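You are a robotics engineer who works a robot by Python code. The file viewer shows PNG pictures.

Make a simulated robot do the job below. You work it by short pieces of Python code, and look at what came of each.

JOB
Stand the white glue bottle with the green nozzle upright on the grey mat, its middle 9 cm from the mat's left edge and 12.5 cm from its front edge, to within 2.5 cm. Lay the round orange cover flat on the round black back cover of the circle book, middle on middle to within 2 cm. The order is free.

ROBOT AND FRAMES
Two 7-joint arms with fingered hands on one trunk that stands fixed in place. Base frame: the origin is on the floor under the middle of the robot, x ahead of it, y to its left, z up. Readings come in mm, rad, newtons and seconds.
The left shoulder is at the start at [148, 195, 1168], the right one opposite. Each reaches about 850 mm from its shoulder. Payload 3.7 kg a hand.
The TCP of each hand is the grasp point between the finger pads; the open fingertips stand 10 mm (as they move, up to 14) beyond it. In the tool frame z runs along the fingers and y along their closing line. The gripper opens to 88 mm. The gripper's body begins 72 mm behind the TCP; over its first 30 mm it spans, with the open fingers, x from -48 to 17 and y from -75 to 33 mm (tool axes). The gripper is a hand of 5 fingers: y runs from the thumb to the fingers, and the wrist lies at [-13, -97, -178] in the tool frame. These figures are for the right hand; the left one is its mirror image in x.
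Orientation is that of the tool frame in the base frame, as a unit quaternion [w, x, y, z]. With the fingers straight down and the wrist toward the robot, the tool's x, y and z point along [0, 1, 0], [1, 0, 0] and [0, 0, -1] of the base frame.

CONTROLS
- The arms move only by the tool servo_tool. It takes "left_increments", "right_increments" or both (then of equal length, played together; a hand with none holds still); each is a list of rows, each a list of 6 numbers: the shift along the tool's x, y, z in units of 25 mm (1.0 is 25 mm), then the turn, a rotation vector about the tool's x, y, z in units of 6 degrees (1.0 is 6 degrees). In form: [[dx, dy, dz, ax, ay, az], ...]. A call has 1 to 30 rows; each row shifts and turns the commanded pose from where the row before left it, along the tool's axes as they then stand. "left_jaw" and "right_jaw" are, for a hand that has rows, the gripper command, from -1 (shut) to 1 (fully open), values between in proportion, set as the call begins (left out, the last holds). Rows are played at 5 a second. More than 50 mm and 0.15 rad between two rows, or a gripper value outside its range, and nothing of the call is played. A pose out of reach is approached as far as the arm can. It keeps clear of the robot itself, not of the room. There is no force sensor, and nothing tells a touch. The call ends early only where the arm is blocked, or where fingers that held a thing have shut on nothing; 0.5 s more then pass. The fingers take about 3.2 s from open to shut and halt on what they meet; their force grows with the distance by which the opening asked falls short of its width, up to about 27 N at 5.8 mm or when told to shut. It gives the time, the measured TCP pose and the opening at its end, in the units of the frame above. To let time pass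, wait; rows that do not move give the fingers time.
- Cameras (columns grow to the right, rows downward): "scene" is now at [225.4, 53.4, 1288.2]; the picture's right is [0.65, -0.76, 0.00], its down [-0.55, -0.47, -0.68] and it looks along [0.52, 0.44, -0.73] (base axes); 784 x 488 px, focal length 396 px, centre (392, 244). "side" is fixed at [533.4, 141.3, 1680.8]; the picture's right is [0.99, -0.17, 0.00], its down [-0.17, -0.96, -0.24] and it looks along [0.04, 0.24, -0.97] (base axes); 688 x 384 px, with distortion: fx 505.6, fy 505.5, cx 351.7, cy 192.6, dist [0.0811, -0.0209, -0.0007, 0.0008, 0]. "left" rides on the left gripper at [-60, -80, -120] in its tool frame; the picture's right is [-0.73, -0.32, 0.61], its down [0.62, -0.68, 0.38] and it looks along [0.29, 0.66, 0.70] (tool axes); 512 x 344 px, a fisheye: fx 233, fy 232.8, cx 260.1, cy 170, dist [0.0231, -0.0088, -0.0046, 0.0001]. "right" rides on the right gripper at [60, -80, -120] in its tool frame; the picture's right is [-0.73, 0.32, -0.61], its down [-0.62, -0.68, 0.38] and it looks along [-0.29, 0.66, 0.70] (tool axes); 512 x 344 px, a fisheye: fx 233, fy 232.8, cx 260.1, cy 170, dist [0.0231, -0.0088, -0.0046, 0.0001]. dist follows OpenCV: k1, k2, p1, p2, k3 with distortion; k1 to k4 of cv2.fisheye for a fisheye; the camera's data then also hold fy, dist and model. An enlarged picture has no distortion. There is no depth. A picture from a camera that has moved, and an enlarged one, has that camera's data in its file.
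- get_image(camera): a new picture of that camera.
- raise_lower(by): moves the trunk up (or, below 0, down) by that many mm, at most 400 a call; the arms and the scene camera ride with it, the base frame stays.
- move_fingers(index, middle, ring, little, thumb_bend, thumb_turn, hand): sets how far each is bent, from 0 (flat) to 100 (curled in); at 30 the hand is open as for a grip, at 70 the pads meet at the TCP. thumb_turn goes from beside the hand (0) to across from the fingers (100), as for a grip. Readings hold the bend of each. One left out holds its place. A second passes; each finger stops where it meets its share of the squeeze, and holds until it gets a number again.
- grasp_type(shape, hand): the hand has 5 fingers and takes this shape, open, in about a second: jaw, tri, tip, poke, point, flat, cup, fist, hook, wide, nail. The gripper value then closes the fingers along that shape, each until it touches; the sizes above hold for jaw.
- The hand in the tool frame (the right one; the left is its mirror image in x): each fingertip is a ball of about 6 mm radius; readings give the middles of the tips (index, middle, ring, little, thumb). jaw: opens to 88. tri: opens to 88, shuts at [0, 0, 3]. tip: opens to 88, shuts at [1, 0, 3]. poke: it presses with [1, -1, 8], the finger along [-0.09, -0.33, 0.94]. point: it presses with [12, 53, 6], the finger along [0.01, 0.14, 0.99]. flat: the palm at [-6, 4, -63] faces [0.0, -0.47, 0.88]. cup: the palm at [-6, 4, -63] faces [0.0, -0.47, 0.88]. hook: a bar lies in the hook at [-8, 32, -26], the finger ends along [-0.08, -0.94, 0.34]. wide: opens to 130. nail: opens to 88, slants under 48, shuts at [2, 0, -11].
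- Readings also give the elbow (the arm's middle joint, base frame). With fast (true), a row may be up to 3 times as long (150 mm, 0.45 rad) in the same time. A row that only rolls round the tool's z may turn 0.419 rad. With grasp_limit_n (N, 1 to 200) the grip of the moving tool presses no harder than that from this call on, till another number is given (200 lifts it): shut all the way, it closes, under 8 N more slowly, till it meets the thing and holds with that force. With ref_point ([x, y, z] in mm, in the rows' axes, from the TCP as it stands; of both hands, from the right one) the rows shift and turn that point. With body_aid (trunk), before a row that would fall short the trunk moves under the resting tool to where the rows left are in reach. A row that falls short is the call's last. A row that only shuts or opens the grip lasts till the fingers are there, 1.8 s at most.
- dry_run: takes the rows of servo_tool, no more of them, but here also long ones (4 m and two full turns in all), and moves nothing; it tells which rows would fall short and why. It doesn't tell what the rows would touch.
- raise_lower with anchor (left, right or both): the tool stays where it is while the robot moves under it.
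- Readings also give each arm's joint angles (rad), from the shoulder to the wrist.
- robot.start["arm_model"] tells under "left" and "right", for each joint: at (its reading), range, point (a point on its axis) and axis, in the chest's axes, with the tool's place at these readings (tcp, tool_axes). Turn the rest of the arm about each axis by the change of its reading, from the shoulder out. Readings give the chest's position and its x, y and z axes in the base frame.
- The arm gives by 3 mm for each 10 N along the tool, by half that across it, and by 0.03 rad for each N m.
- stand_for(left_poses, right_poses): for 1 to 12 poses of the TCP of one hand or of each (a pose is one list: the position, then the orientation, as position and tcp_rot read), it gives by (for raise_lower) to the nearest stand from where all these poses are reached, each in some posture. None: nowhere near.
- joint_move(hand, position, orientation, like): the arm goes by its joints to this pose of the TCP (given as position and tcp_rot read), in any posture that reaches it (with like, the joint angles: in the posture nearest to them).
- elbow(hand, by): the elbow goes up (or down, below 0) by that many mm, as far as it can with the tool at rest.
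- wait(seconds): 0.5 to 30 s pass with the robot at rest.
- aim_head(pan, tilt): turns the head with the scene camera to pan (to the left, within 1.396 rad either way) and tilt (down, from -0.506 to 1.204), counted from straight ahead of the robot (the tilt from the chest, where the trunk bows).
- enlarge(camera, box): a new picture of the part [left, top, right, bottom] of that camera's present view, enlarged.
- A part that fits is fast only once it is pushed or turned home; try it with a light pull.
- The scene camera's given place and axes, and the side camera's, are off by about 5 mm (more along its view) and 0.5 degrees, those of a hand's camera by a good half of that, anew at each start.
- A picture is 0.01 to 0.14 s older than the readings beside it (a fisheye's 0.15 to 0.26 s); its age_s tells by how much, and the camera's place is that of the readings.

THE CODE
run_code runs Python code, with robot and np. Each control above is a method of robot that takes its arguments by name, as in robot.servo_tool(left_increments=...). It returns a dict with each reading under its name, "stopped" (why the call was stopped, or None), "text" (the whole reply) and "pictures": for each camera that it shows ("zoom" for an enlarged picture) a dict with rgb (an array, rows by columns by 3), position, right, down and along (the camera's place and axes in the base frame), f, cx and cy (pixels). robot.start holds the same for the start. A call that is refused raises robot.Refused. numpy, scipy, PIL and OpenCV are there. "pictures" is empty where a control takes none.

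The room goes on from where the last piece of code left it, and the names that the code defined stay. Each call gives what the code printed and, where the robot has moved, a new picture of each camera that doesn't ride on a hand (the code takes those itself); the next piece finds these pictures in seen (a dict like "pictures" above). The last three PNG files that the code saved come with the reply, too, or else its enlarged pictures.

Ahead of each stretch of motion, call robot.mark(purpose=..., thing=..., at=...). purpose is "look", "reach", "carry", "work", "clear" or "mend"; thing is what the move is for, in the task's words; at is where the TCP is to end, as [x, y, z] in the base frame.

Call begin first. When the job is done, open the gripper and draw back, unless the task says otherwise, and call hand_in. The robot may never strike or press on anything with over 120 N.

Request:
begin()

```text
The code runs in /workdir/runs/start0.
t: 0.0
left_position: [330.1, 424.8, 1003.8]
left_tcp_rot: [0.001, 0.707, 0.707, -0.001]
left_opening: 87.6
left_shape: jaw
left_bend: [30.0, 30.0, 30.0, 30.0, 30.0, 97.0]
left_fingertips: [[-4.8, 49.6, 2.4], [8.6, 49.9, 3.0], [23.0, 50.0, 0.0], [36.5, 47.7, -15.8], [-0.3, -50.7, 1.0]]
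left_joint angles: [-0.394, 0.686, 1.339, 2.51, 1.398, -1.627, 0.068]
left_elbow: [-8.0, 428.7, 983.8]
right_position: [596.7, -20.6, 940.5]
right_tcp_rot: [-0.001, 0.707, 0.707, 0.0]
right_opening: 87.4
right_shape: jaw
right_bend: [30.0, 30.0, 30.0, 30.0, 30.0, 97.0]
right_fingertips: [[4.4, 48.2, 1.6], [-8.8, 48.9, 1.9], [-22.6, 50.2, -0.4], [-36.0, 48.5, -15.7], [0.1, -50.4, 0.6]]
right_joint angles: [1.669, 0.525, -1.461, 2.025, -2.405, 1.581, -1.691]
right_elbow: [442.7, -336.2, 1099.8]
trunk travel left (down, up): [-189.0, 226.0]
chest position: [129.2, 0.2, 1174.5]
chest axes: [[0.9434, 0.0, -0.3317], [0.0, 1.0, 0.0], [0.3317, 0.0, 0.9434]]
head pan, tilt: [0.707, 0.817]
at 0 s; pictures: scene, side
```

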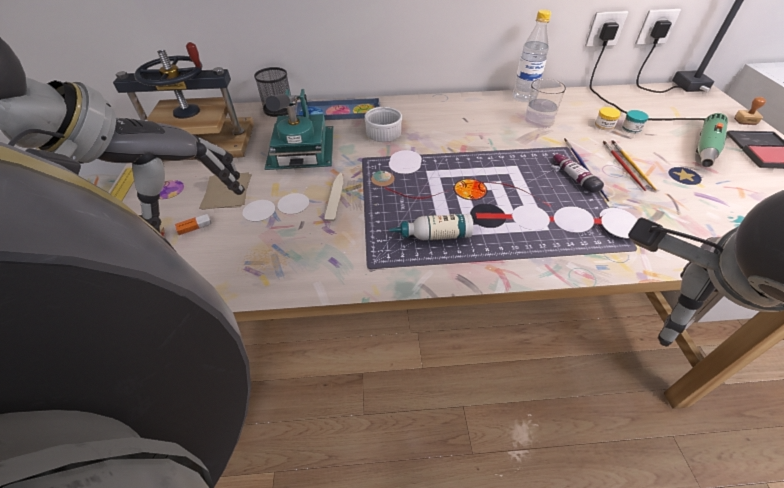

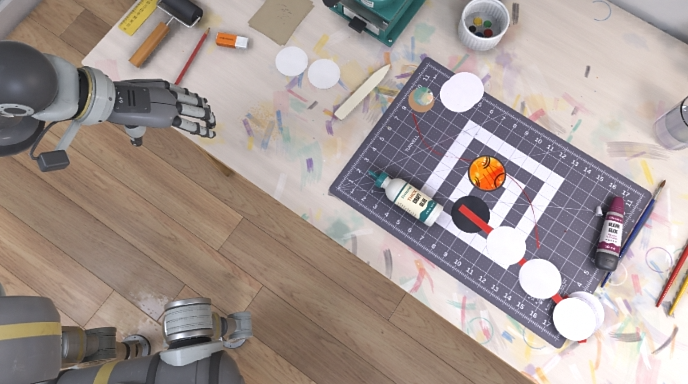

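```python
print(robot.start.keys())
for k,v in robot.start['pictures'].items():
    print(k,{a:b for a,b in v.items() if a!='rgb'})
print(robot.start['arm_model'])
a=robot.enlarge(camera='side',box=[320,40,660,360])
b=robot.enlarge(camera='scene',box=[350,130,650,290])
for r in (a,b):
    print({a:b for a,b in r['pictures']['zoom'].items() if a!='rgb'}, r['pictures']['zoom']['rgb'].shape)
```

```text
dict_keys(['stopped', 'text', 't', 'left_position', 'left_tcp_rot', 'left_opening', 'left_shape', 'left_bend', 'left_fingertips', 'left_joint angles', 'left_elbow', 'right_position', 'right_tcp_rot', 'right_opening', 'right_shape', 'right_bend', 'right_fingertips', 'right_joint angles', 'right_elbow', 'trunk travel left (down, up)', 'chest position', 'chest axes', 'head pan, tilt', 'pictures', 'arm_model'])
scene {'position': array([ 225.4,   53.4, 1288.2]), 'right': array([ 0.6492, -0.7606,  0.    ]), 'down': array([-0.5543, -0.4731, -0.6848]), 'along': array([ 0.5209,  0.4446, -0.7287]), 'f': 395.7, 'cx': 392.0, 'cy': 244.0, 'age_s': 0.049}
right {'position': array([ 517.9,   37.9, 1059.1]), 'right': array([ 0.3234, -0.7261,  0.6069]), 'down': array([-0.6808, -0.624 , -0.3837]), 'along': array([ 0.6572, -0.2891, -0.696 ]), 'f': 233.0, 'cx': 260.1, 'cy': 170.0, 'fy': 232.8, 'dist': array([ 0.0231, -0.0088, -0.0046,  0.0001]), 'model': 'fisheye', 'age_s': 0.203}
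left {'position': array([ 251. ,  366.7, 1123.3]), 'right': array([-0.3244, -0.7273, -0.6048]), 'down': array([-0.6826,  0.6226, -0.3827]), 'along': array([ 0.6548,  0.2887, -0.6985]), 'f': 233.0, 'cx': 260.1, 'cy': 170.0, 'fy': 232.8, 'dist': array([ 0.0231, -0.0088, -0.0046,  0.0001]), 'model': 'fisheye', 'age_s': 0.248}
side {'position': array([ 533.4,  141.3, 1680.8]), 'right': array([ 0.9851, -0.1718,  0.    ]), 'down': array([-0.1668, -0.9564, -0.2397]), 'along': array([ 0.0412,  0.2362, -0.9708]), 'f': 505.6, 'cx': 351.7, 'cy': 192.6, 'fy': 505.5, 'dist': array([ 0.0811, -0.0209, -0.0007,  0.0008,  0.    ]), 'model': 'radial', 'age_s': 0.066}
{'left': {'at': [-0.39444, 0.68679, 1.33867, 2.50996, 1.39714, -1.627, 0.06772], 'range': [[-1.15192, 2.96706], [-0.40143, 2.56563], [-2.56563, 2.56563], [0.03491, 2.51327], [-2.86234, 2.86234], [-2.00713, 2.00713], [-3.00197, 3.00197]], 'point': [[20.0, 125.0, 0.0], [20.0, 195.0, 0.0], [-9.7, 258.3, -71.3], [-65.4, 428.6, -223.2], [-10.1, 451.4, -139.6], [95.4, 437.3, 40.1], [141.2, 437.2, 9.7]], 'axis': [[0.0, -1.0, 0.0], [0.9232, 0.0, -0.3844], [0.2972, -0.634, 0.7139], [0.8423, -0.1779, -0.5087], [-0.5053, 0.0674, -0.8603], [-0.039, -0.9977, -0.0552], [-0.8323, 0.0019, 0.5543]], 'slides': [False, False, False, False, False, False, False], 'tcp': [245.7, 424.3, -95.6], 'tool_axes': [[0.0015, 1.0, -0.0012], [0.9436, -0.001, 0.3312], [0.3312, -0.0016, -0.9436]]}, 'right': {'at': [1.66836, 0.52604, -1.46032, 2.02493, -2.40524, 1.58074, -1.69087], 'range': [[-1.15192, 2.96706], [-0.40143, 2.56563], [-2.56563, 2.56563], [0.03491, 2.51327], [-2.86234, 2.86234], [-2.00713, 2.00713], [-3.00197, 3.00197]], 'point': [[20.0, -125.0, 0.0], [20.0, -195.0, 0.0], [105.9, -245.1, 8.4], [321.0, -336.3, 32.8], [356.4, -241.0, 47.5], [368.8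, -33.6, 69.5], [414.5, -33.6, 39.0]], 'axis': [[0.0, -1.0, 0.0], [0.0975, 0.0, -0.9952], [0.8607, -0.5021, 0.0843], [-0.152, -0.0953, 0.9838], [0.0591, 0.9927, 0.1053], [-0.5501, 0.1204, -0.8264], [0.8324, -0.0008, -0.5542]], 'slides': [False, False, False, False, False, False, False], 'tcp': [519.1, -21.1, -66.2], 'tool_axes': [[0.0009, 1.0, 0.0], [0.9435, -0.0009, 0.3313], [0.3313, -0.0003, -0.9435]]}}
{'position': array([ 533.4,  141.3, 1680.8]), 'right': array([ 0.9851, -0.1718,  0.    ]), 'down': array([-0.1668, -0.9564, -0.2397]), 'along': array([ 0.0412,  0.2362, -0.9708]), 'f': 608.6, 'cx': 273.3, 'cy': 182.2, 'age_s': 0.066} (382, 688, 3)
{'position': array([ 225.4,   53.4, 1288.2]), 'right': array([ 0.6492, -0.7606,  0.    ]), 'down': array([-0.5543, -0.4731, -0.6848]), 'along': array([ 0.5209,  0.4446, -0.7287]), 'f': 1034.2, 'cx': 109.8, 'cy': 332.9, 'age_s': 0.049} (488, 784, 3)
at 0 s; pictures: 002_zoom.png, 003_zoom.png
```

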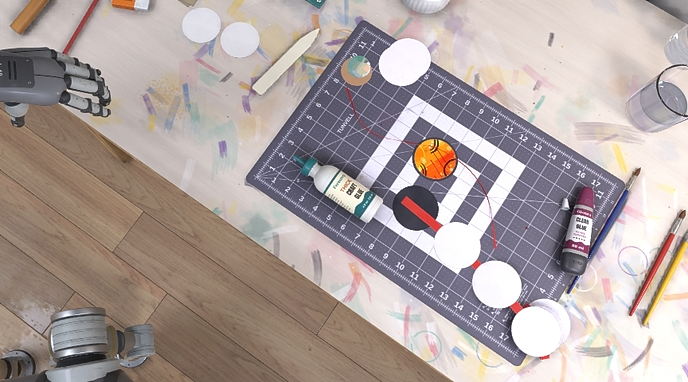

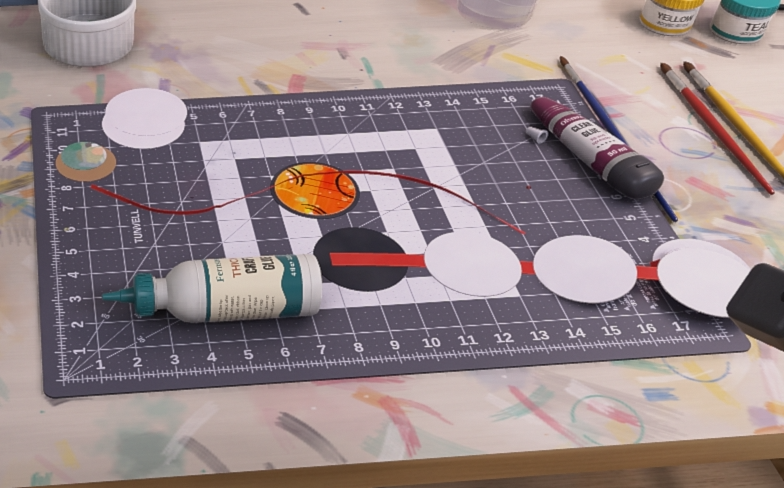

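```python
from PIL import Image
import cv2
def zoom(cam,box,name=None):
    p=robot.enlarge(camera=cam,box=box)['pictures']['zoom']
    return p
Z={}
Z['s_or']=zoom('scene',[430,160,520,235])
Z['d_or']=zoom('side',[440,145,530,240])
Z['s_bo']=zoom('scene',[375,195,495,260])
for k,v in Z.items(): print(k,v['f'],v['cx'],v['cy'],v['rgb'].shape)
```

```text
s_or 2574.9 -148.1 546.6 (488, 784, 3)
d_or 2040.0 -189.5 191.3 (382, 688, 3)
s_bo 2585.4 111.1 351.8 (488, 784, 3)
at 0 s; pictures: 004_zoom.png, 005_zoom.png, 006_zoom.png
```

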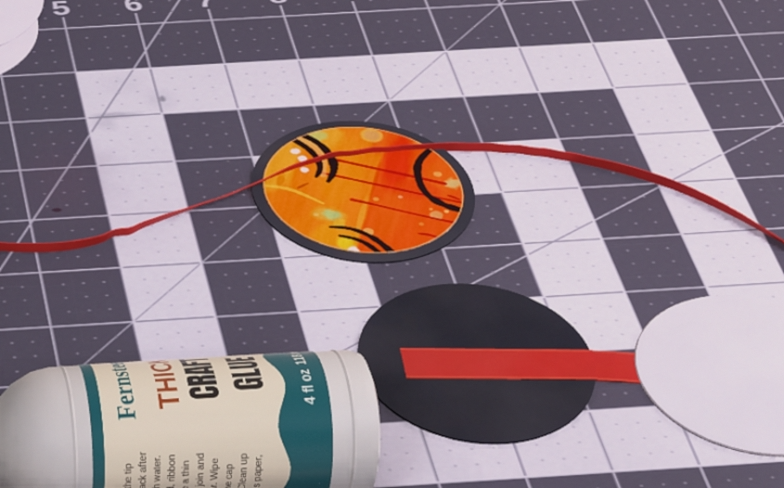

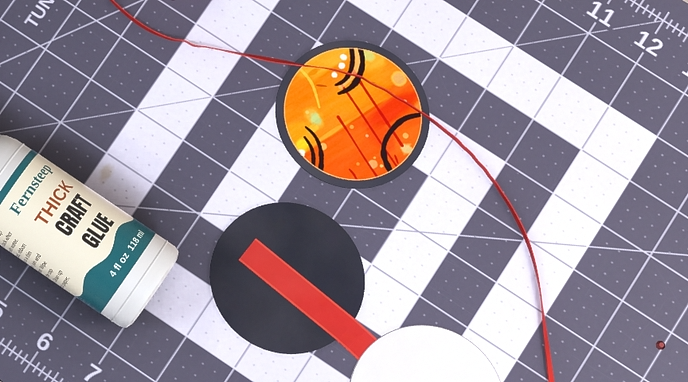

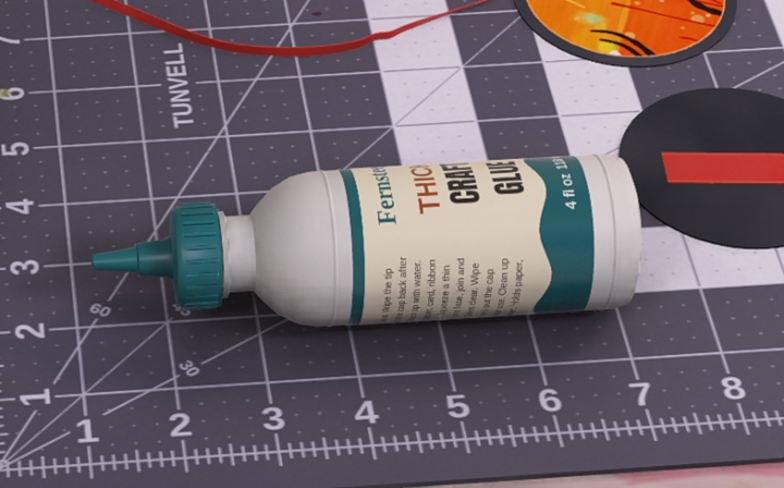

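```python
Z['s_or2']=zoom('scene',[440,168,505,208])
Z['d_or2']=zoom('side',[457,150,517,200])
Z['s_rib']=zoom('scene',[365,150,545,230])
```

```text
at 0 s; pictures: 007_zoom.png, 008_zoom.png, 009_zoom.png
```

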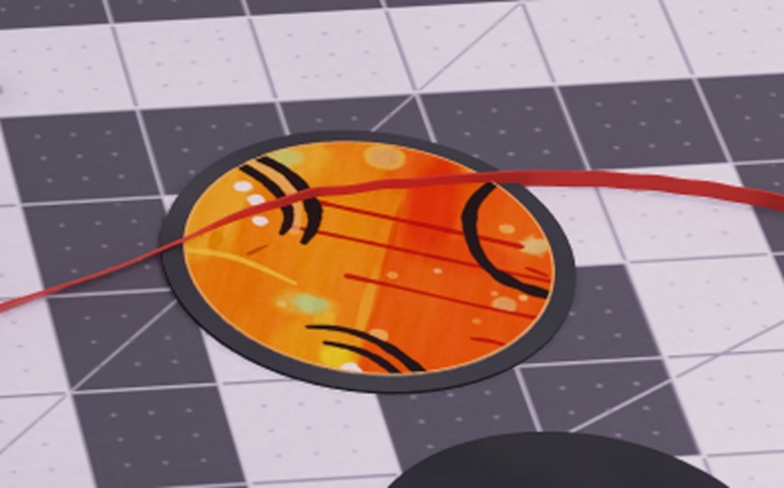

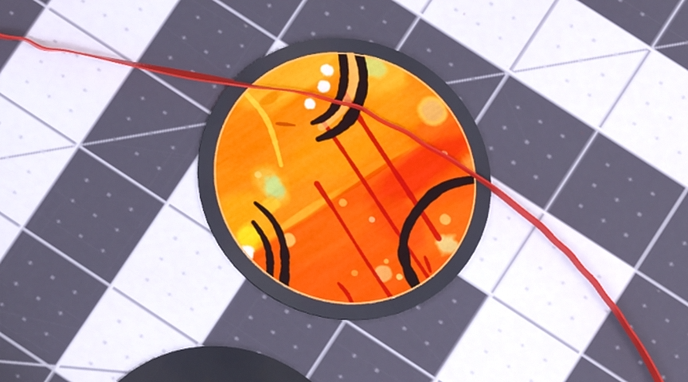

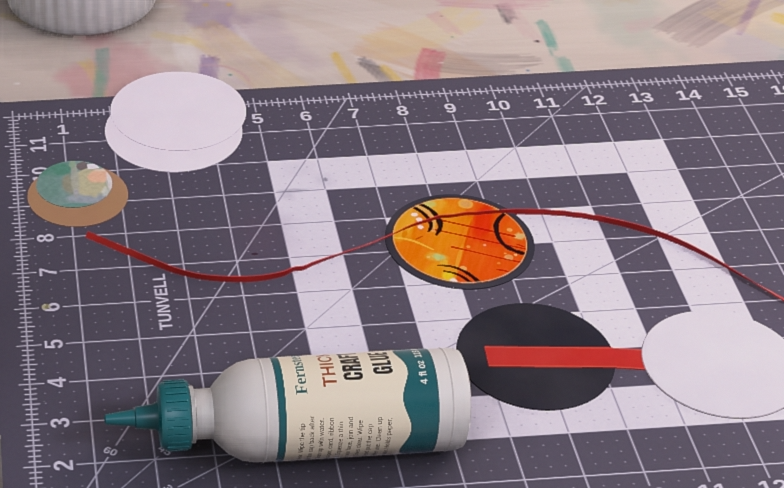

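```python
Z['d_rib']=zoom('side',[390,80,570,270])
for c in ('left','right'):
    p=robot.get_image(camera=c)['pictures'][c]
    Image.fromarray(p['rgb']).resize((1024,688),Image.LANCZOS).save(c+'.png')
Image.fromarray(Z['d_rib']['rgb']).resize((1376,764),Image.LANCZOS).save('drib.png')
```

```text
at 0 s; pictures: left.png, right.png, drib.png
```

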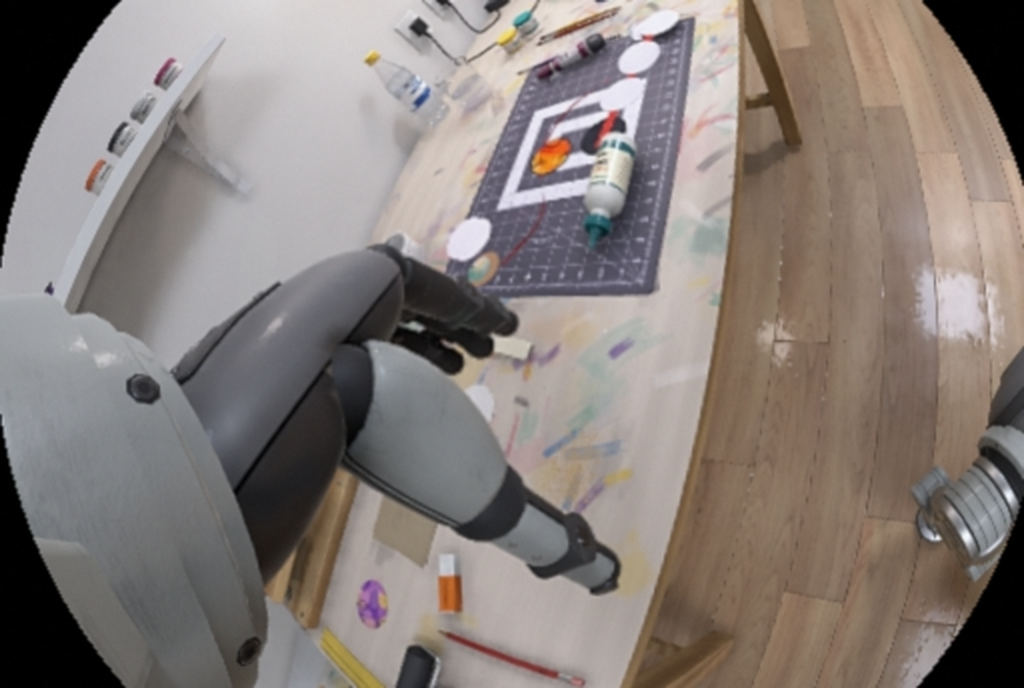

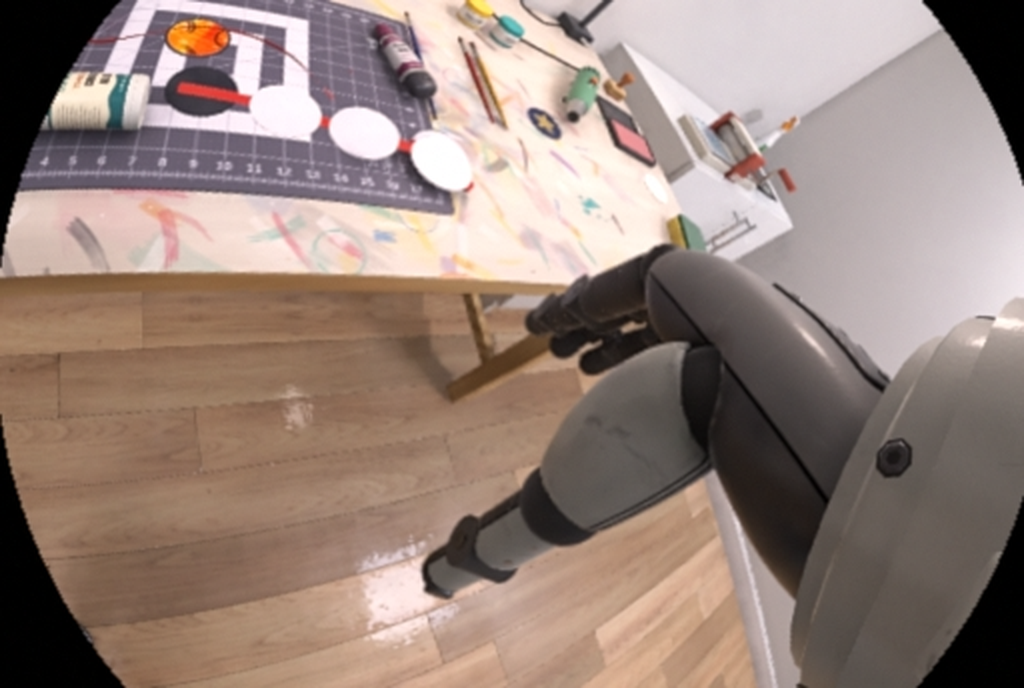

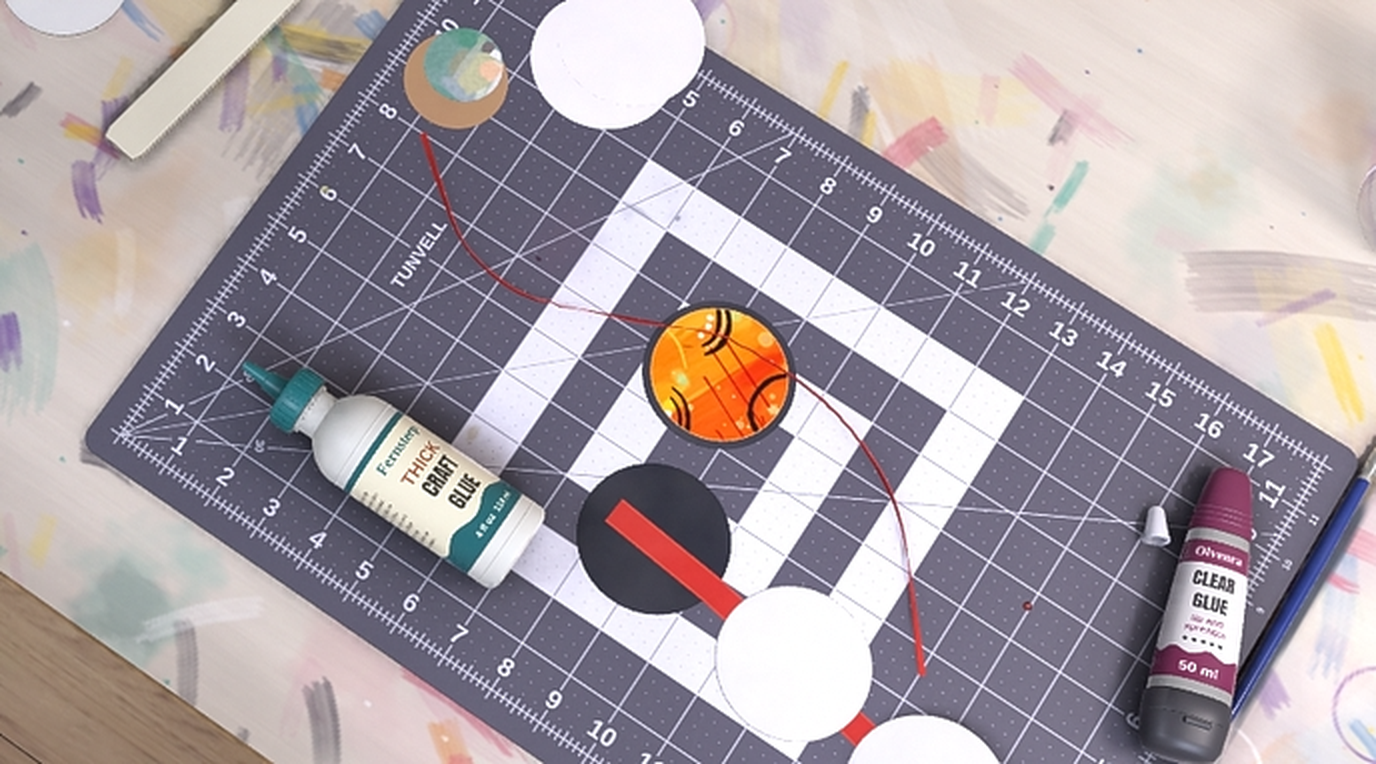

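```python
def ray(p,u,v):
    fx=p['f']; fy=p.get('fy',fx)
    if 'dist' in p and p.get('model')=='fisheye':
        K=np.array([[fx,0,p['cx']],[0,fy,p['cy']],[0,0,1.]])
        x,y=cv2.fisheye.undistortPoints(np.array([[[u,v]]],float),K,np.array(p['dist'],float))[0,0]
    elif 'dist' in p:
        K=np.array([[fx,0,p['cx']],[0,fy,p['cy']],[0,0,1.]])
        x,y=cv2.undistortPoints(np.array([[[u,v]]],float),K,np.array(p['dist'],float))[0,0]
    else:
        x=(u-p['cx'])/fx;y=(v-p['cy'])/fy
    d=p['right']*x+p['down']*y+p['along']
    return np.array(p['position'],float),d/np.linalg.norm(d)
def proj(p,P):
    P=np.atleast_2d(P)-p['position']
    X=P@p['right'];Y=P@p['down'];Zz=P@p['along']
    fx=p['f']; fy=p.get('fy',fx)
    if 'dist' in p and p.get('model')=='fisheye':
        r=np.hypot(X,Y); th=np.arctan2(r,Zz);k=p['dist']
        td=th*(1+k[0]*th**2+k[1]*th**4+k[2]*th**6+k[3]*th**8)
        x=X/np.maximum(r,1e-9)*td;y=Y/np.maximum(r,1e-9)*td
    else:
        x=X/Zz;y=Y/Zz
        if 'dist' in p:
            k1,k2,p1,p2,k3=p['dist'];r2=x*x+y*y;s=1+k1*r2+k2*r2**2+k3*r2**3
            x,y=x*s+2*p1*x*y+p2*(r2+2*x*x),y*s+p1*(r2+2*y*y)+2*p2*x*y
    return np.stack([x*fx+p['cx'],y*fy+p['cy']],-1)
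def tri(*rays):
    A=np.zeros((3,3));b=np.zeros(3)
    for o,d in rays:
        M=np.eye(3)-np.outer(d,d);A+=M;b+=M@o
    X=np.linalg.solve(A,b)
    return X,[np.linalg.norm((np.eye(3)-np.outer(d,d))@(X-o)) for o,d in rays]
def onz(p,u,v,z):
    o,d=ray(p,u,v);return o+d*(z-o[2])/d[2]
np.set_printoptions(precision=2,suppress=True,linewidth=150)
S=Z['s_rib'];D=Z['d_rib']
for n,s,d in [('wTL',(267,161),(652/2,160/2)),('wTR',(661,139),(1026/2,399/2)),('rib left end',(88,235),(425/2,135/2)),('tip',(105,419),(246/2,366/2)),('red strip corner',(485,347),(622/2,500/2)),('red strip corner2',(488,366),(605/2,520/2))]:
    print(n,tri(ray(S,*s),ray(D,*d)))
```

```text
wTL (array([825.18, 467.8 , 755.99]), [np.float64(2.578179506216931), np.float64(2.578179506216874)])
wTR (array([968.91, 320.79, 759.37]), [np.float64(1.7600369962482423), np.float64(1.760036996248165)])
rib left end (array([720.09, 498.78, 756.  ]), [np.float64(3.2427833840223186), np.float64(3.2427833840221147)])
tip (array([611.31, 393.02, 779.18]), [np.float64(2.6043042216531855), np.float64(2.6043042216531647)])
red strip corner (array([771.92, 304.73, 760.9 ]), [np.float64(2.840393120011216), np.float64(2.840393120011377)])
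red strip corner2 (array([762.1 , 296.93, 760.85]), [np.float64(2.796312241101912), np.float64(2.7963122411019508)])
at 0 s; pictures: none, as the robot has not moved
```

```python
Z['s_all']=zoom('scene',[350,130,650,290]); Z['d_all']=zoom('side',[320,40,660,360])
Z['s_L']=zoom('scene',[352,140,512,280]); Z['s_R']=zoom('scene',[490,135,650,265])
Z['d_L']=zoom('side',[320,50,520,205]);Z['d_M']=zoom('side',[380,150,580,300]);Z['d_R']=zoom('side',[480,180,660,355])
L0=robot.get_image(camera='left')['pictures']['left'];R0=robot.get_image(camera='right')['pictures']['right']
Z['l']=zoom('left',[215,0,365,160]);Z['r']=zoom('right',[10,0,250,120])
yaw=np.arctan2(320.79-467.8,968.91-825.18)
ex=np.array([np.cos(yaw),np.sin(yaw),0]);ey=np.array([-np.sin(yaw),np.cos(yaw),0]);ez=np.array([0,0,1.])
O=np.array([825.18,467.8,757.5])-5*25.4*ex-9*25.4*ey
print(np.degrees(yaw),O)
def ortho(p,O,ex,ey,x0=-30,x1=490,y0=-30,y1=330,s=2,dz=0):
    xs=np.arange(x0,x1,1/s);ys=np.arange(y1,y0,-1/s)
    X,Y=np.meshgrid(xs,ys)
    P=O+X[...,None]*ex+Y[...,None]*ey+np.array([0,0,dz])
    uv=proj(p,P.reshape(-1,3)).reshape(X.shape+(2,)).astype(np.float32)
    return cv2.remap(p['rgb'],uv[...,0],uv[...,1],cv2.INTER_CUBIC)
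Image.fromarray(ortho(Z['d_all'],O,ex,ey)).save('o1.png')
Image.fromarray(ortho(Z['s_all'],O,ex,ey)).save('o2.png')
Image.fromarray(np.vstack([ortho(Z['l'],O,ex,ey),ortho(Z['r'],O,ex,ey)])).save('o3.png')
```

```text
-45.646358205153774 [572.94 398.8  757.5 ]
at 0 s; pictures: o1.png, o2.png, o3.png
```

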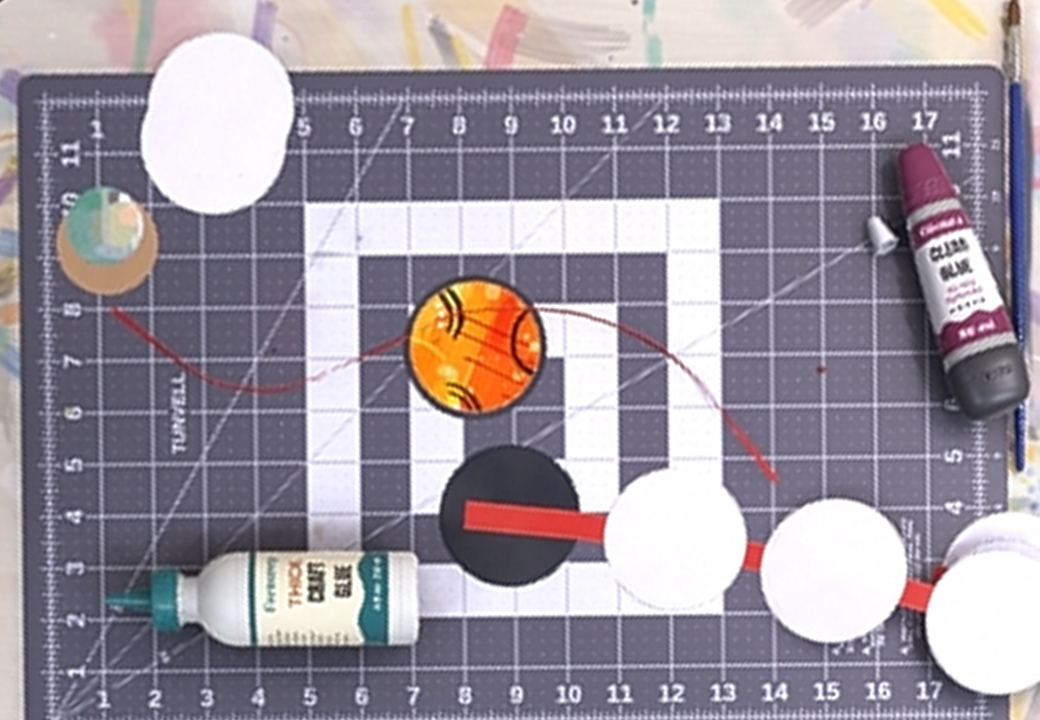

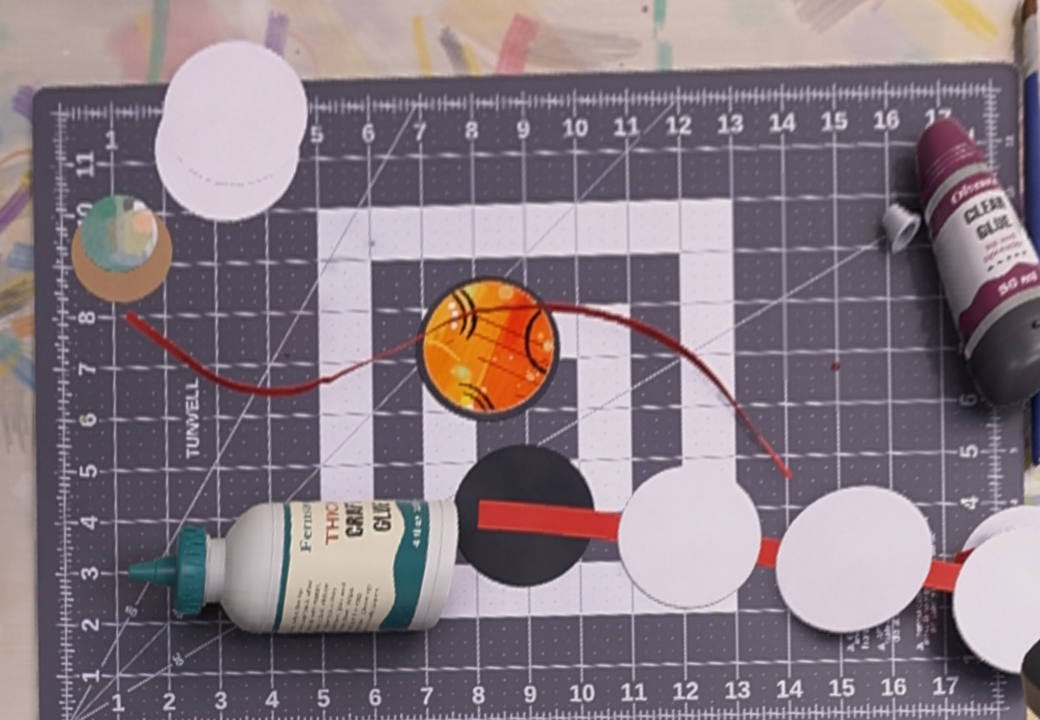

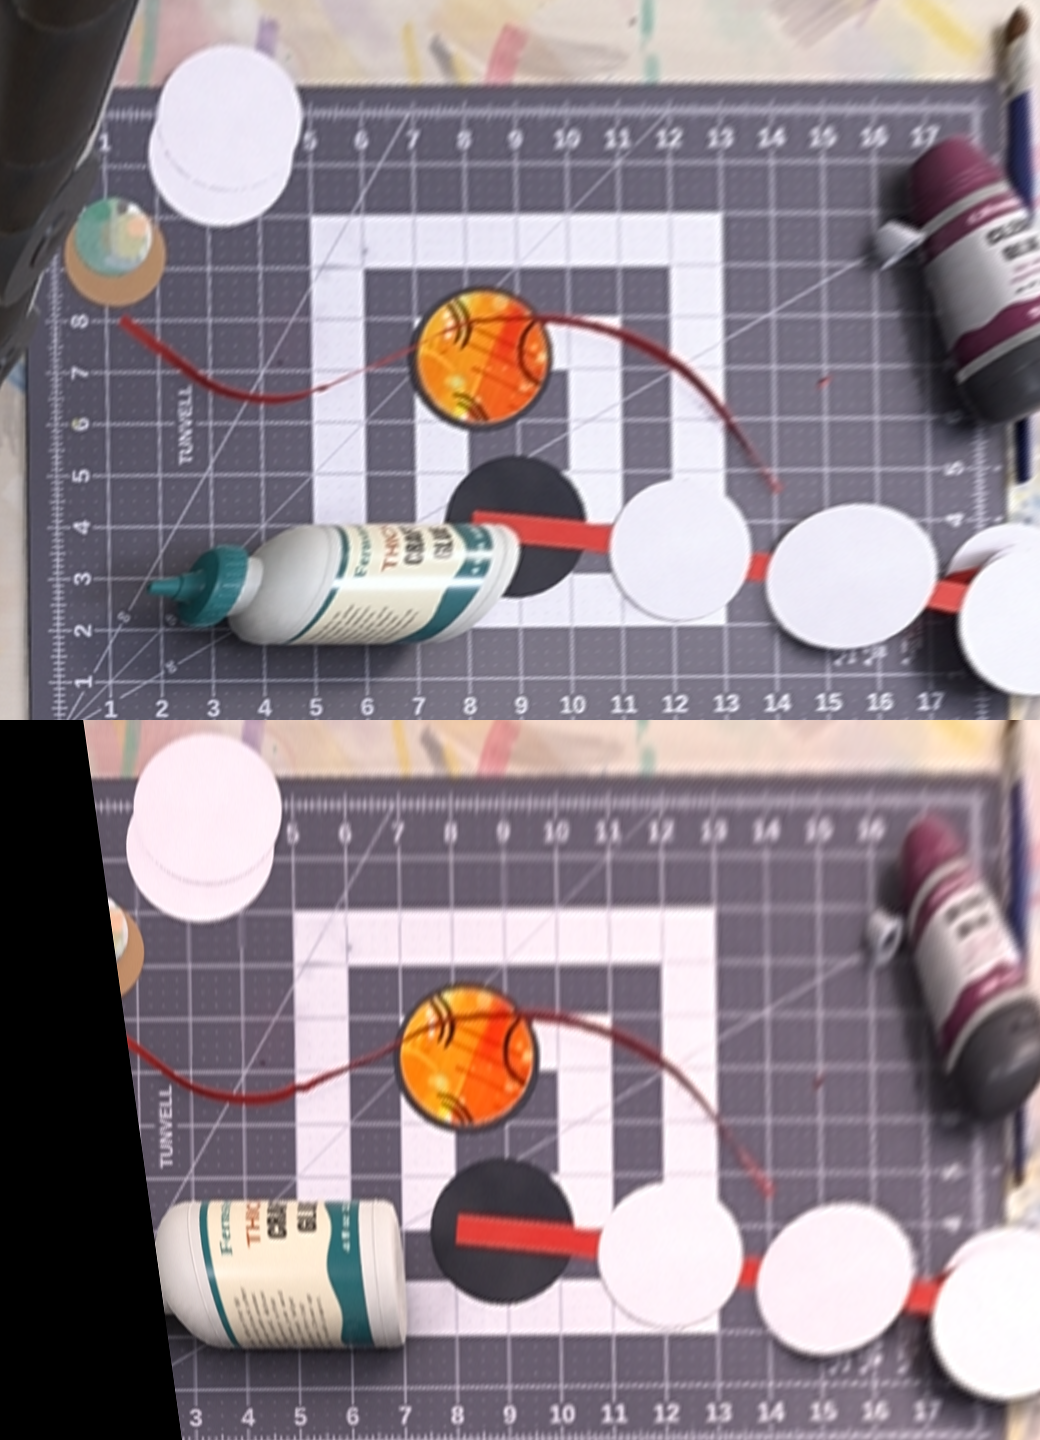

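```python
from scipy.optimize import least_squares
from scipy.spatial.transform import Rotation as Rot
O0=O.copy();ex0=ex.copy();ey0=ey.copy()
# template in mat coords, s px/mm
s=2;x0,x1,y0,y1=-30,490,-30,330
def templ():
    k=4
    xs=x0+(np.arange((x1-x0)*s*k)-(k-1)/2)/(s*k);ys=y1-(np.arange((y1-y0)*s*k)-(k-1)/2)/(s*k)
    X,Y=np.meshgrid(xs/25.4,ys/25.4)
    T=np.zeros(X.shape,np.float32)
    T[(np.abs(X-np.round(X))<0.018)|(np.abs(Y-np.round(Y))<0.018)]=0.9
    m=np.maximum(np.abs(X-9),np.abs(Y-6))
    T[((m>3)&(m<4))|((m>1)&(m<2))]=1
    return cv2.resize(T,None,fx=1/k,fy=1/k,interpolation=cv2.INTER_AREA)
T=templ()
def m2p(x,y): return ((x-x0)*s,(y1-y)*s)
mask=np.zeros(T.shape,np.uint8)
def rect(a,b,c,d,v):
    p=m2p(a*25.4,d*25.4);q=m2p(c*25.4,b*25.4);mask[int(p[1]):int(q[1]),int(p[0]):int(q[0])]=v
rect(0.8,0.8,16.5,11.2,255)
rect(0.5,1.3,19,5.6,0);rect(0,7.8,4.8,12,0);rect(6.6,5.6,10,8.9,0);rect(15.5,5,19,12,0)
rect(9.3,1.3,13.5,2.1,255)
init={'d_all':[(305,202),(718,199),(724,612),(464,616)],'s_all':[(318,209),(732,199),(738,610),(480,616)],'l':[(310,214),(722,213),(726,624),(470,627)],'r':[(294,191),(715,187),(719,613),(458,615)]}
gp=np.array([m2p(5*25.4,254),m2p(13*25.4,254),m2p(13*25.4,50.8),m2p(8*25.4,50.8)],np.float32)
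obs={}
outs=[]
for k,pts in init.items():
    im=ortho(Z[k],O0,ex0,ey0)
    g=cv2.cvtColor(im,cv2.COLOR_RGB2GRAY).astype(np.float32)/255
    H=cv2.getAffineTransform(gp[:3],np.array(pts[:3],np.float32));H=np.vstack([H,[0,0,1]]).astype(np.float32)
    mk=mask.copy()
    if k=='r': mk[:,:200]=0
    if k=='l': mk[:,:110]=0
    mi=cv2.warpPerspective(mk,H,(g.shape[1],g.shape[0]),flags=cv2.INTER_NEAREST)
    for gs in (15,7,5):
        cc,H=cv2.findTransformECC(T,g,H,cv2.MOTION_HOMOGRAPHY,(3,200,1e-7),mi,gs)
    print(k,cc)
    G=np.array([(a*25.4,b*25.4) for a in (3,6,9,12,15) for b in (1.5,6,10.5)])
    q=cv2.perspectiveTransform(np.array([m2p(*a) for a in G],np.float32)[None],H)[0]
    P=O0+(q[:,:1]/s+x0)*ex0+(y1-q[:,1:]/s)*ey0
    obs[k]=(G,proj(Z[k],P))
def corr(p,c):
    R=Rot.from_rotvec(c[3:]).as_matrix()
    q=dict(p);q['position']=p['position']+c[:3]
    for a in ('right','down','along'): q[a]=R@p[a]
    return q
keys=list(obs)
def res(x,free):
    O=x[:3];yaw=x[3];sc=x[4]
    ex=np.array([np.cos(yaw),np.sin(yaw),0]);ey=np.array([-np.sin(yaw),np.cos(yaw),0])
    r=[[(sc-1)/(0.05 if free else 1e-5)]]
    for i,k in enumerate(keys):
        c=x[5+6*i:11+6*i];G,uv=obs[k]
        r.append(((proj(corr(Z[k],c),O+sc*(G[:,:1]*ex+G[:,1:]*ey))-uv)/0.4).ravel())
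        f=1 if len(k)>1 else 0.6
        r.append(c[:3]/(3.5*f));r.append(c[3:]/np.radians(0.35*f))
    return np.concatenate(r)
for free in (1,0):
    sol=least_squares(res,np.r_[O0-25.4*ey0,yaw,1,np.zeros(24)],args=(free,),x_scale='jac')
    x=sol.x;cov=np.linalg.inv(sol.jac.T@sol.jac)
    print(sol.cost,x[:3],np.degrees(x[3]),x[4],np.sqrt(np.diag(cov))[:5]*[1,1,1,57,100])
    for i,k in enumerate(keys): print(k,x[5+6*i:8+6*i],np.degrees(x[8+6*i:11+6*i]))
```

```text
d_all 0.971660914003629
s_all 0.9520123822377361
l 0.9343494406425306
r 0.9530009347072739
7.047346601374664 [543.1  373.17 762.67] -45.00309265373723 1.004163227223594 [1.69 1.74 2.47 0.12 0.49]
d_all [ 0.08  0.04 -4.4 ] [-0.23  0.26  0.06]
s_all [-3.31 -1.76  1.74] [ 0.44  0.34 -0.03]
l [-0.58  0.79  0.99] [-0.14 -0.08 -0.  ]
r [ 1.74 -0.17 -0.03] [-0.38  0.21 -0.04]
7.410765473765915 [542.33 372.31 764.42] -45.00310556040326 1.0000000174691934 [1.42 1.41 1.37 0.12 0.  ]
d_all [ 0.06  0.26 -5.92] [-0.24  0.31  0.06]
s_all [-2.76 -1.32  1.33] [ 0.44  0.34 -0.03]
l [-0.15  0.05  1.19] [-0.15 -0.09 -0.01]
r [1.12 0.33 0.46] [-0.37  0.22 -0.03]
at 0 s; pictures: none, as the robot has not moved
```

```python
O=x[:3].copy();yaw=x[3]
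ex=np.array([np.cos(yaw),np.sin(yaw),0]);ey=np.array([-np.sin(yaw),np.cos(yaw),0])
RM=np.stack([ex,ey,ez],1)
CC={k:x[5+6*i:11+6*i].copy() for i,k in enumerate(keys)}
cS=lambda p:corr(p,CC['s_all']);cD=lambda p:corr(p,CC['d_all'])
toM=lambda P:(np.array(P)-O)@RM
toB=lambda m:O+np.array(m,float)@RM.T
S=cS(Z['s_rib']);D=cD(Z['d_rib'])
for n,s_,d in [('wTL',(267,161),(652/2,160/2)),('wTR',(661,139),(1026/2,399/2)),('rib left end',(88,235),(425/2,135/2)),('tip',(105,419),(246/2,366/2)),('red strip corner',(485,347),(622/2,500/2)),('red strip corner2',(488,366),(605/2,520/2))]:
    X,e=tri(ray(S,*s_),ray(D,*d));print(n,toM(X),e[0])
S2=cS(Z['s_or2']);D2=cD(Z['d_or2'])
for n,s_,d in [('dot1',(243,186),(327,70)),('dot2',(255,200),(324,86)),('dot3',(260,221),(310,104)),('big',(384,157),(432,109)),('line end',(346,276),(317,183)),('sm',(437,271),(371,219)),('sm2',(392,275),(344,202)),('m',(504,304),(384,273)),('m2',(506,229),(445,219)),('m3',(379,334),(290,241))]:
    X,e=tri(ray(S2,*s_),ray(D2,*d));print(n,toM(X),e[0])
Image.fromarray(ortho(cD(Z['d_all']),O,ex,ey)).save('o1.png')
a=ortho(cD(Z['d_or']),O,ex,ey,150,290,50,240,5);b=ortho(cS(Z['s_or']),O,ex,ey,150,290,50,240,5)
Image.fromarray(np.hstack([a,b])).save('o2.png')
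a=ortho(D,O,ex,ey,10,380,100,240,4);b=ortho(S,O,ex,ey,10,380,100,240,4)
Image.fromarray(np.vstack([a,b])).save('o3.png')
```

```text
wTL [128.31 255.52  -1.6 ] 0.8421331545901314
wTR [331.65 254.78  -1.16] 1.0862616397864686
rib left end [ 33.48 203.62  -0.72] 0.4352818487109827
tip [31.43 55.19 20.73] 0.877839848281368
red strip corner [205.44 106.43   0.49] 0.26302107765842886
red strip corner2 [204.06  94.19   0.32] 0.30423523353826437
dot1 [192.61 203.32   0.71] 0.21011375092489343
dot2 [194.1  199.56   0.43] 0.29026328060200096
dot3 [193.75 193.63   0.49] 0.2554005142806555
big [218.98 209.61   0.42] 0.04777471273483186
line end [205.64 177.65   0.25] 0.3416602039680727
sm [221.25 177.27   0.56] 0.18738390711560154
sm2 [213.57 177.36   0.14] 0.2947908329655803
m [230.81 167.63   0.39] 0.3010231801940839
m2 [235.88 187.68   0.38] 0.2511486245164494
m3 [207.86 161.34   0.66] 0.4366058795376889
at 0 s; pictures: o1.png, o2.png, o3.png
```

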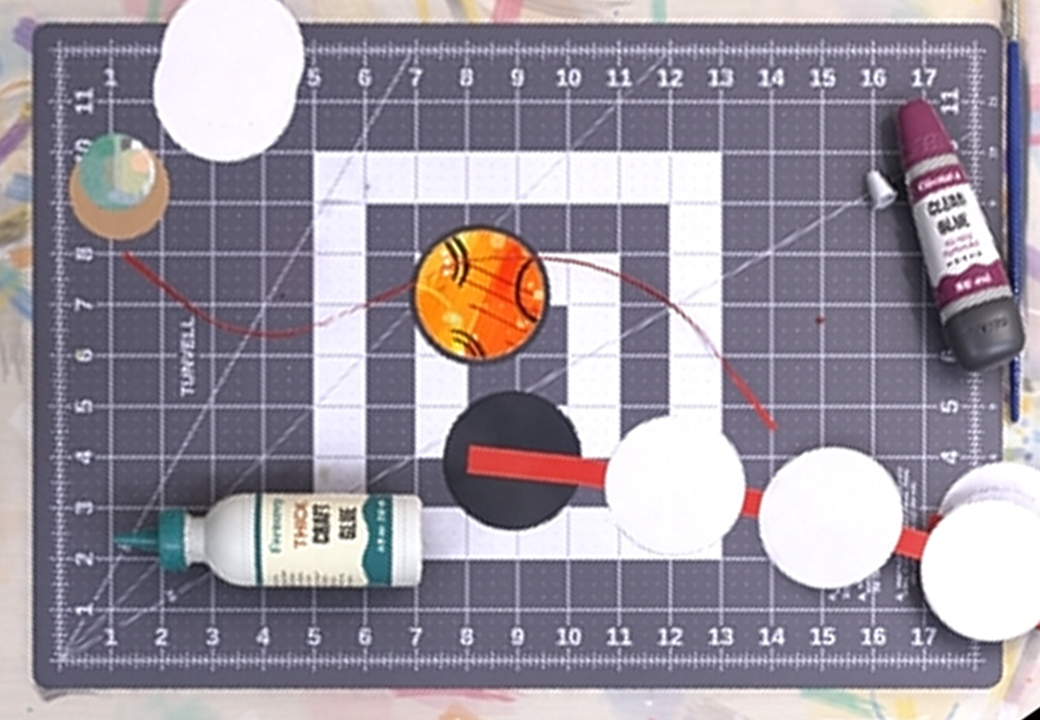

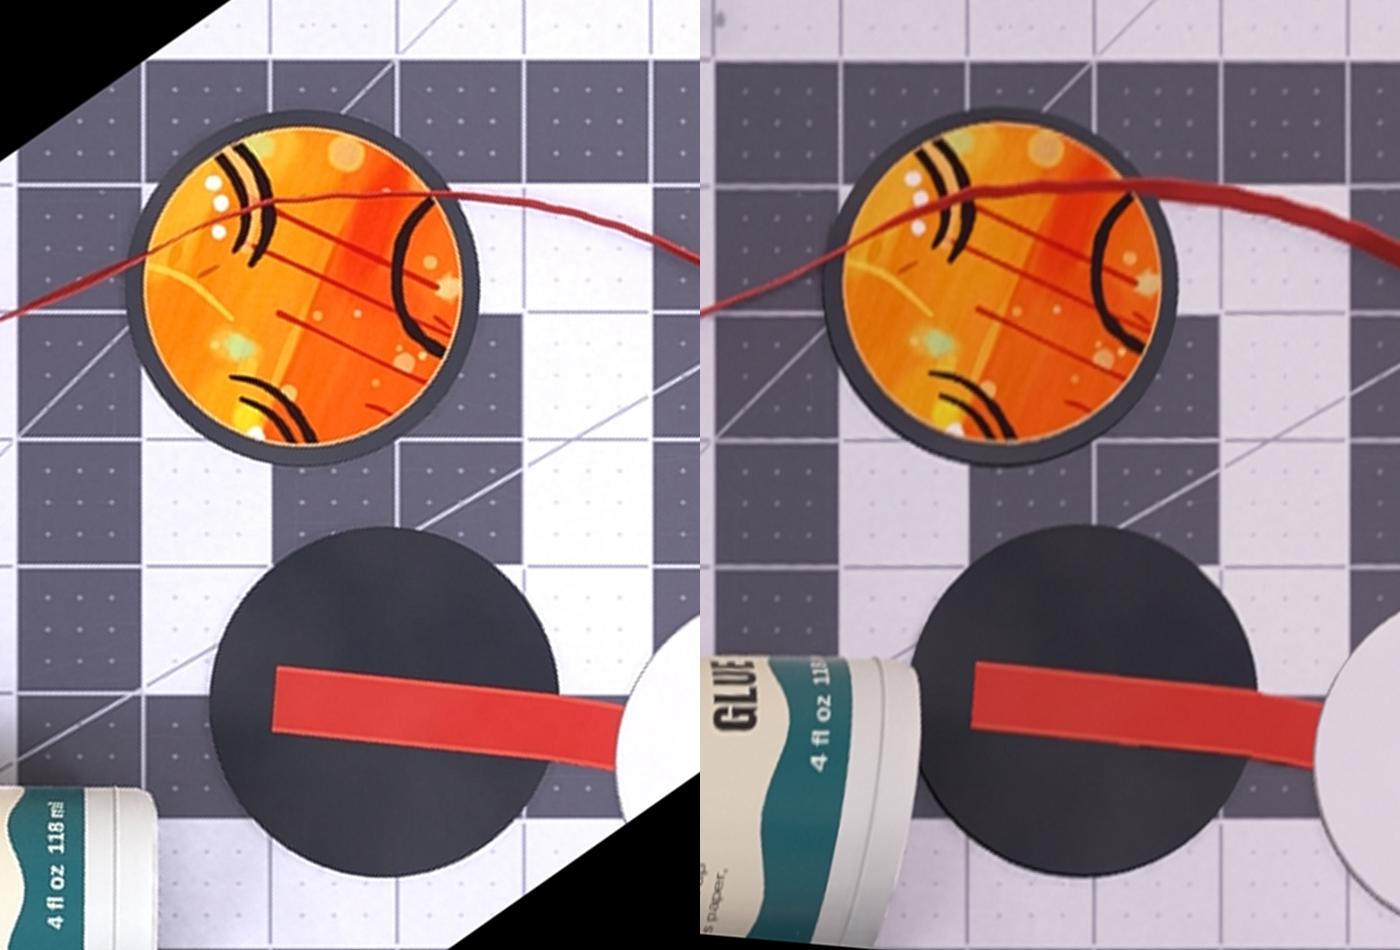

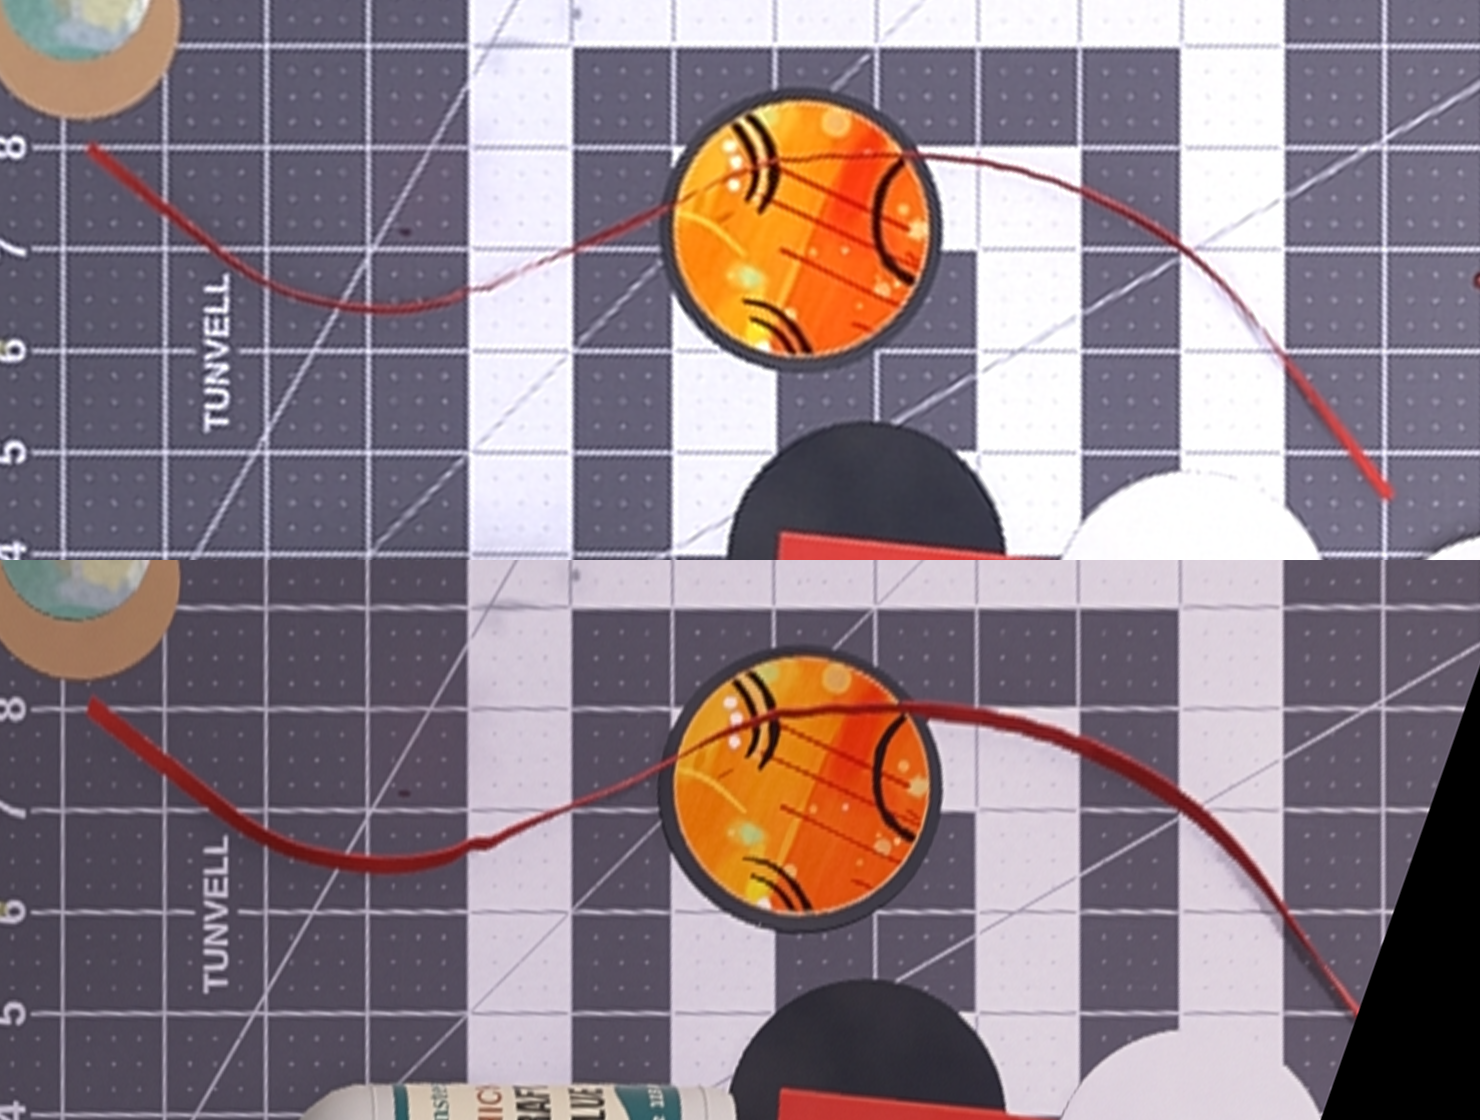

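```python
def quat(R):
    q=Rot.from_matrix(R).as_quat();return [float(q[3]),float(q[0]),float(q[1]),float(q[2])]
def rmat(q): return Rot.from_quat([q[1],q[2],q[3],q[0]]).as_matrix()
def rv(ax,deg): return Rot.from_rotvec(np.array(ax,float)/np.linalg.norm(ax)*np.radians(deg)).as_matrix()
def down(ang):  # tool y at base azimuth ang
    y=np.array([np.cos(np.radians(ang)),np.sin(np.radians(ang)),0]);z=-ez
    return np.stack([np.cross(y,z),y,z],1)
def pose(p,R): return [float(a) for a in p]+quat(R)
for hand in ('left','right'):
    for ang in (-20,0,20,45,70):
        for n,m in (('or',(210.6,182.4,8)),('bl',(227,99.6,8)),('bo',(115,56,22))):
            try:
                r=robot.stand_for(**{hand+'_poses':[pose(toB(m),down(ang))]})
                print(hand,ang,n,r['text'][:150].replace('\n',' | '))
            except Exception as e: print(e)
zoom('left',[200,120,280,200]);zoom('left',[250,240,330,310]);zoom('scene',[120,110,270,240])
```

```text
left -20 or by: -100.0
left -20 bl by: -100.0
left -20 bo by: 0.0
left 0 or by: -100.0
left 0 bl by: -100.0
left 0 bo by: 0.0
left 20 or by: -100.0
left 20 bl by: -100.0
left 20 bo by: 0.0
left 45 or by: -100.0
left 45 bl by: -100.0
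left 45 bo by: 0.0
left 70 or by: -100.0
left 70 bl by: -100.0
left 70 bo by: 0.0
right -20 or by: None
right -20 bl by: None
right -20 bo by: None
right 0 or by: None
right 0 bl by: None
right 0 bo by: None
right 20 or by: None
right 20 bl by: None
right 20 bo by: None
right 45 or by: None
right 45 bl by: None
right 45 bo by: -100.0
right 70 or by: None
right 70 bl by: None
right 70 bo by: -100.0
at 0 s; pictures: scene, side, 054_zoom.png, 055_zoom.png, 056_zoom.png
```

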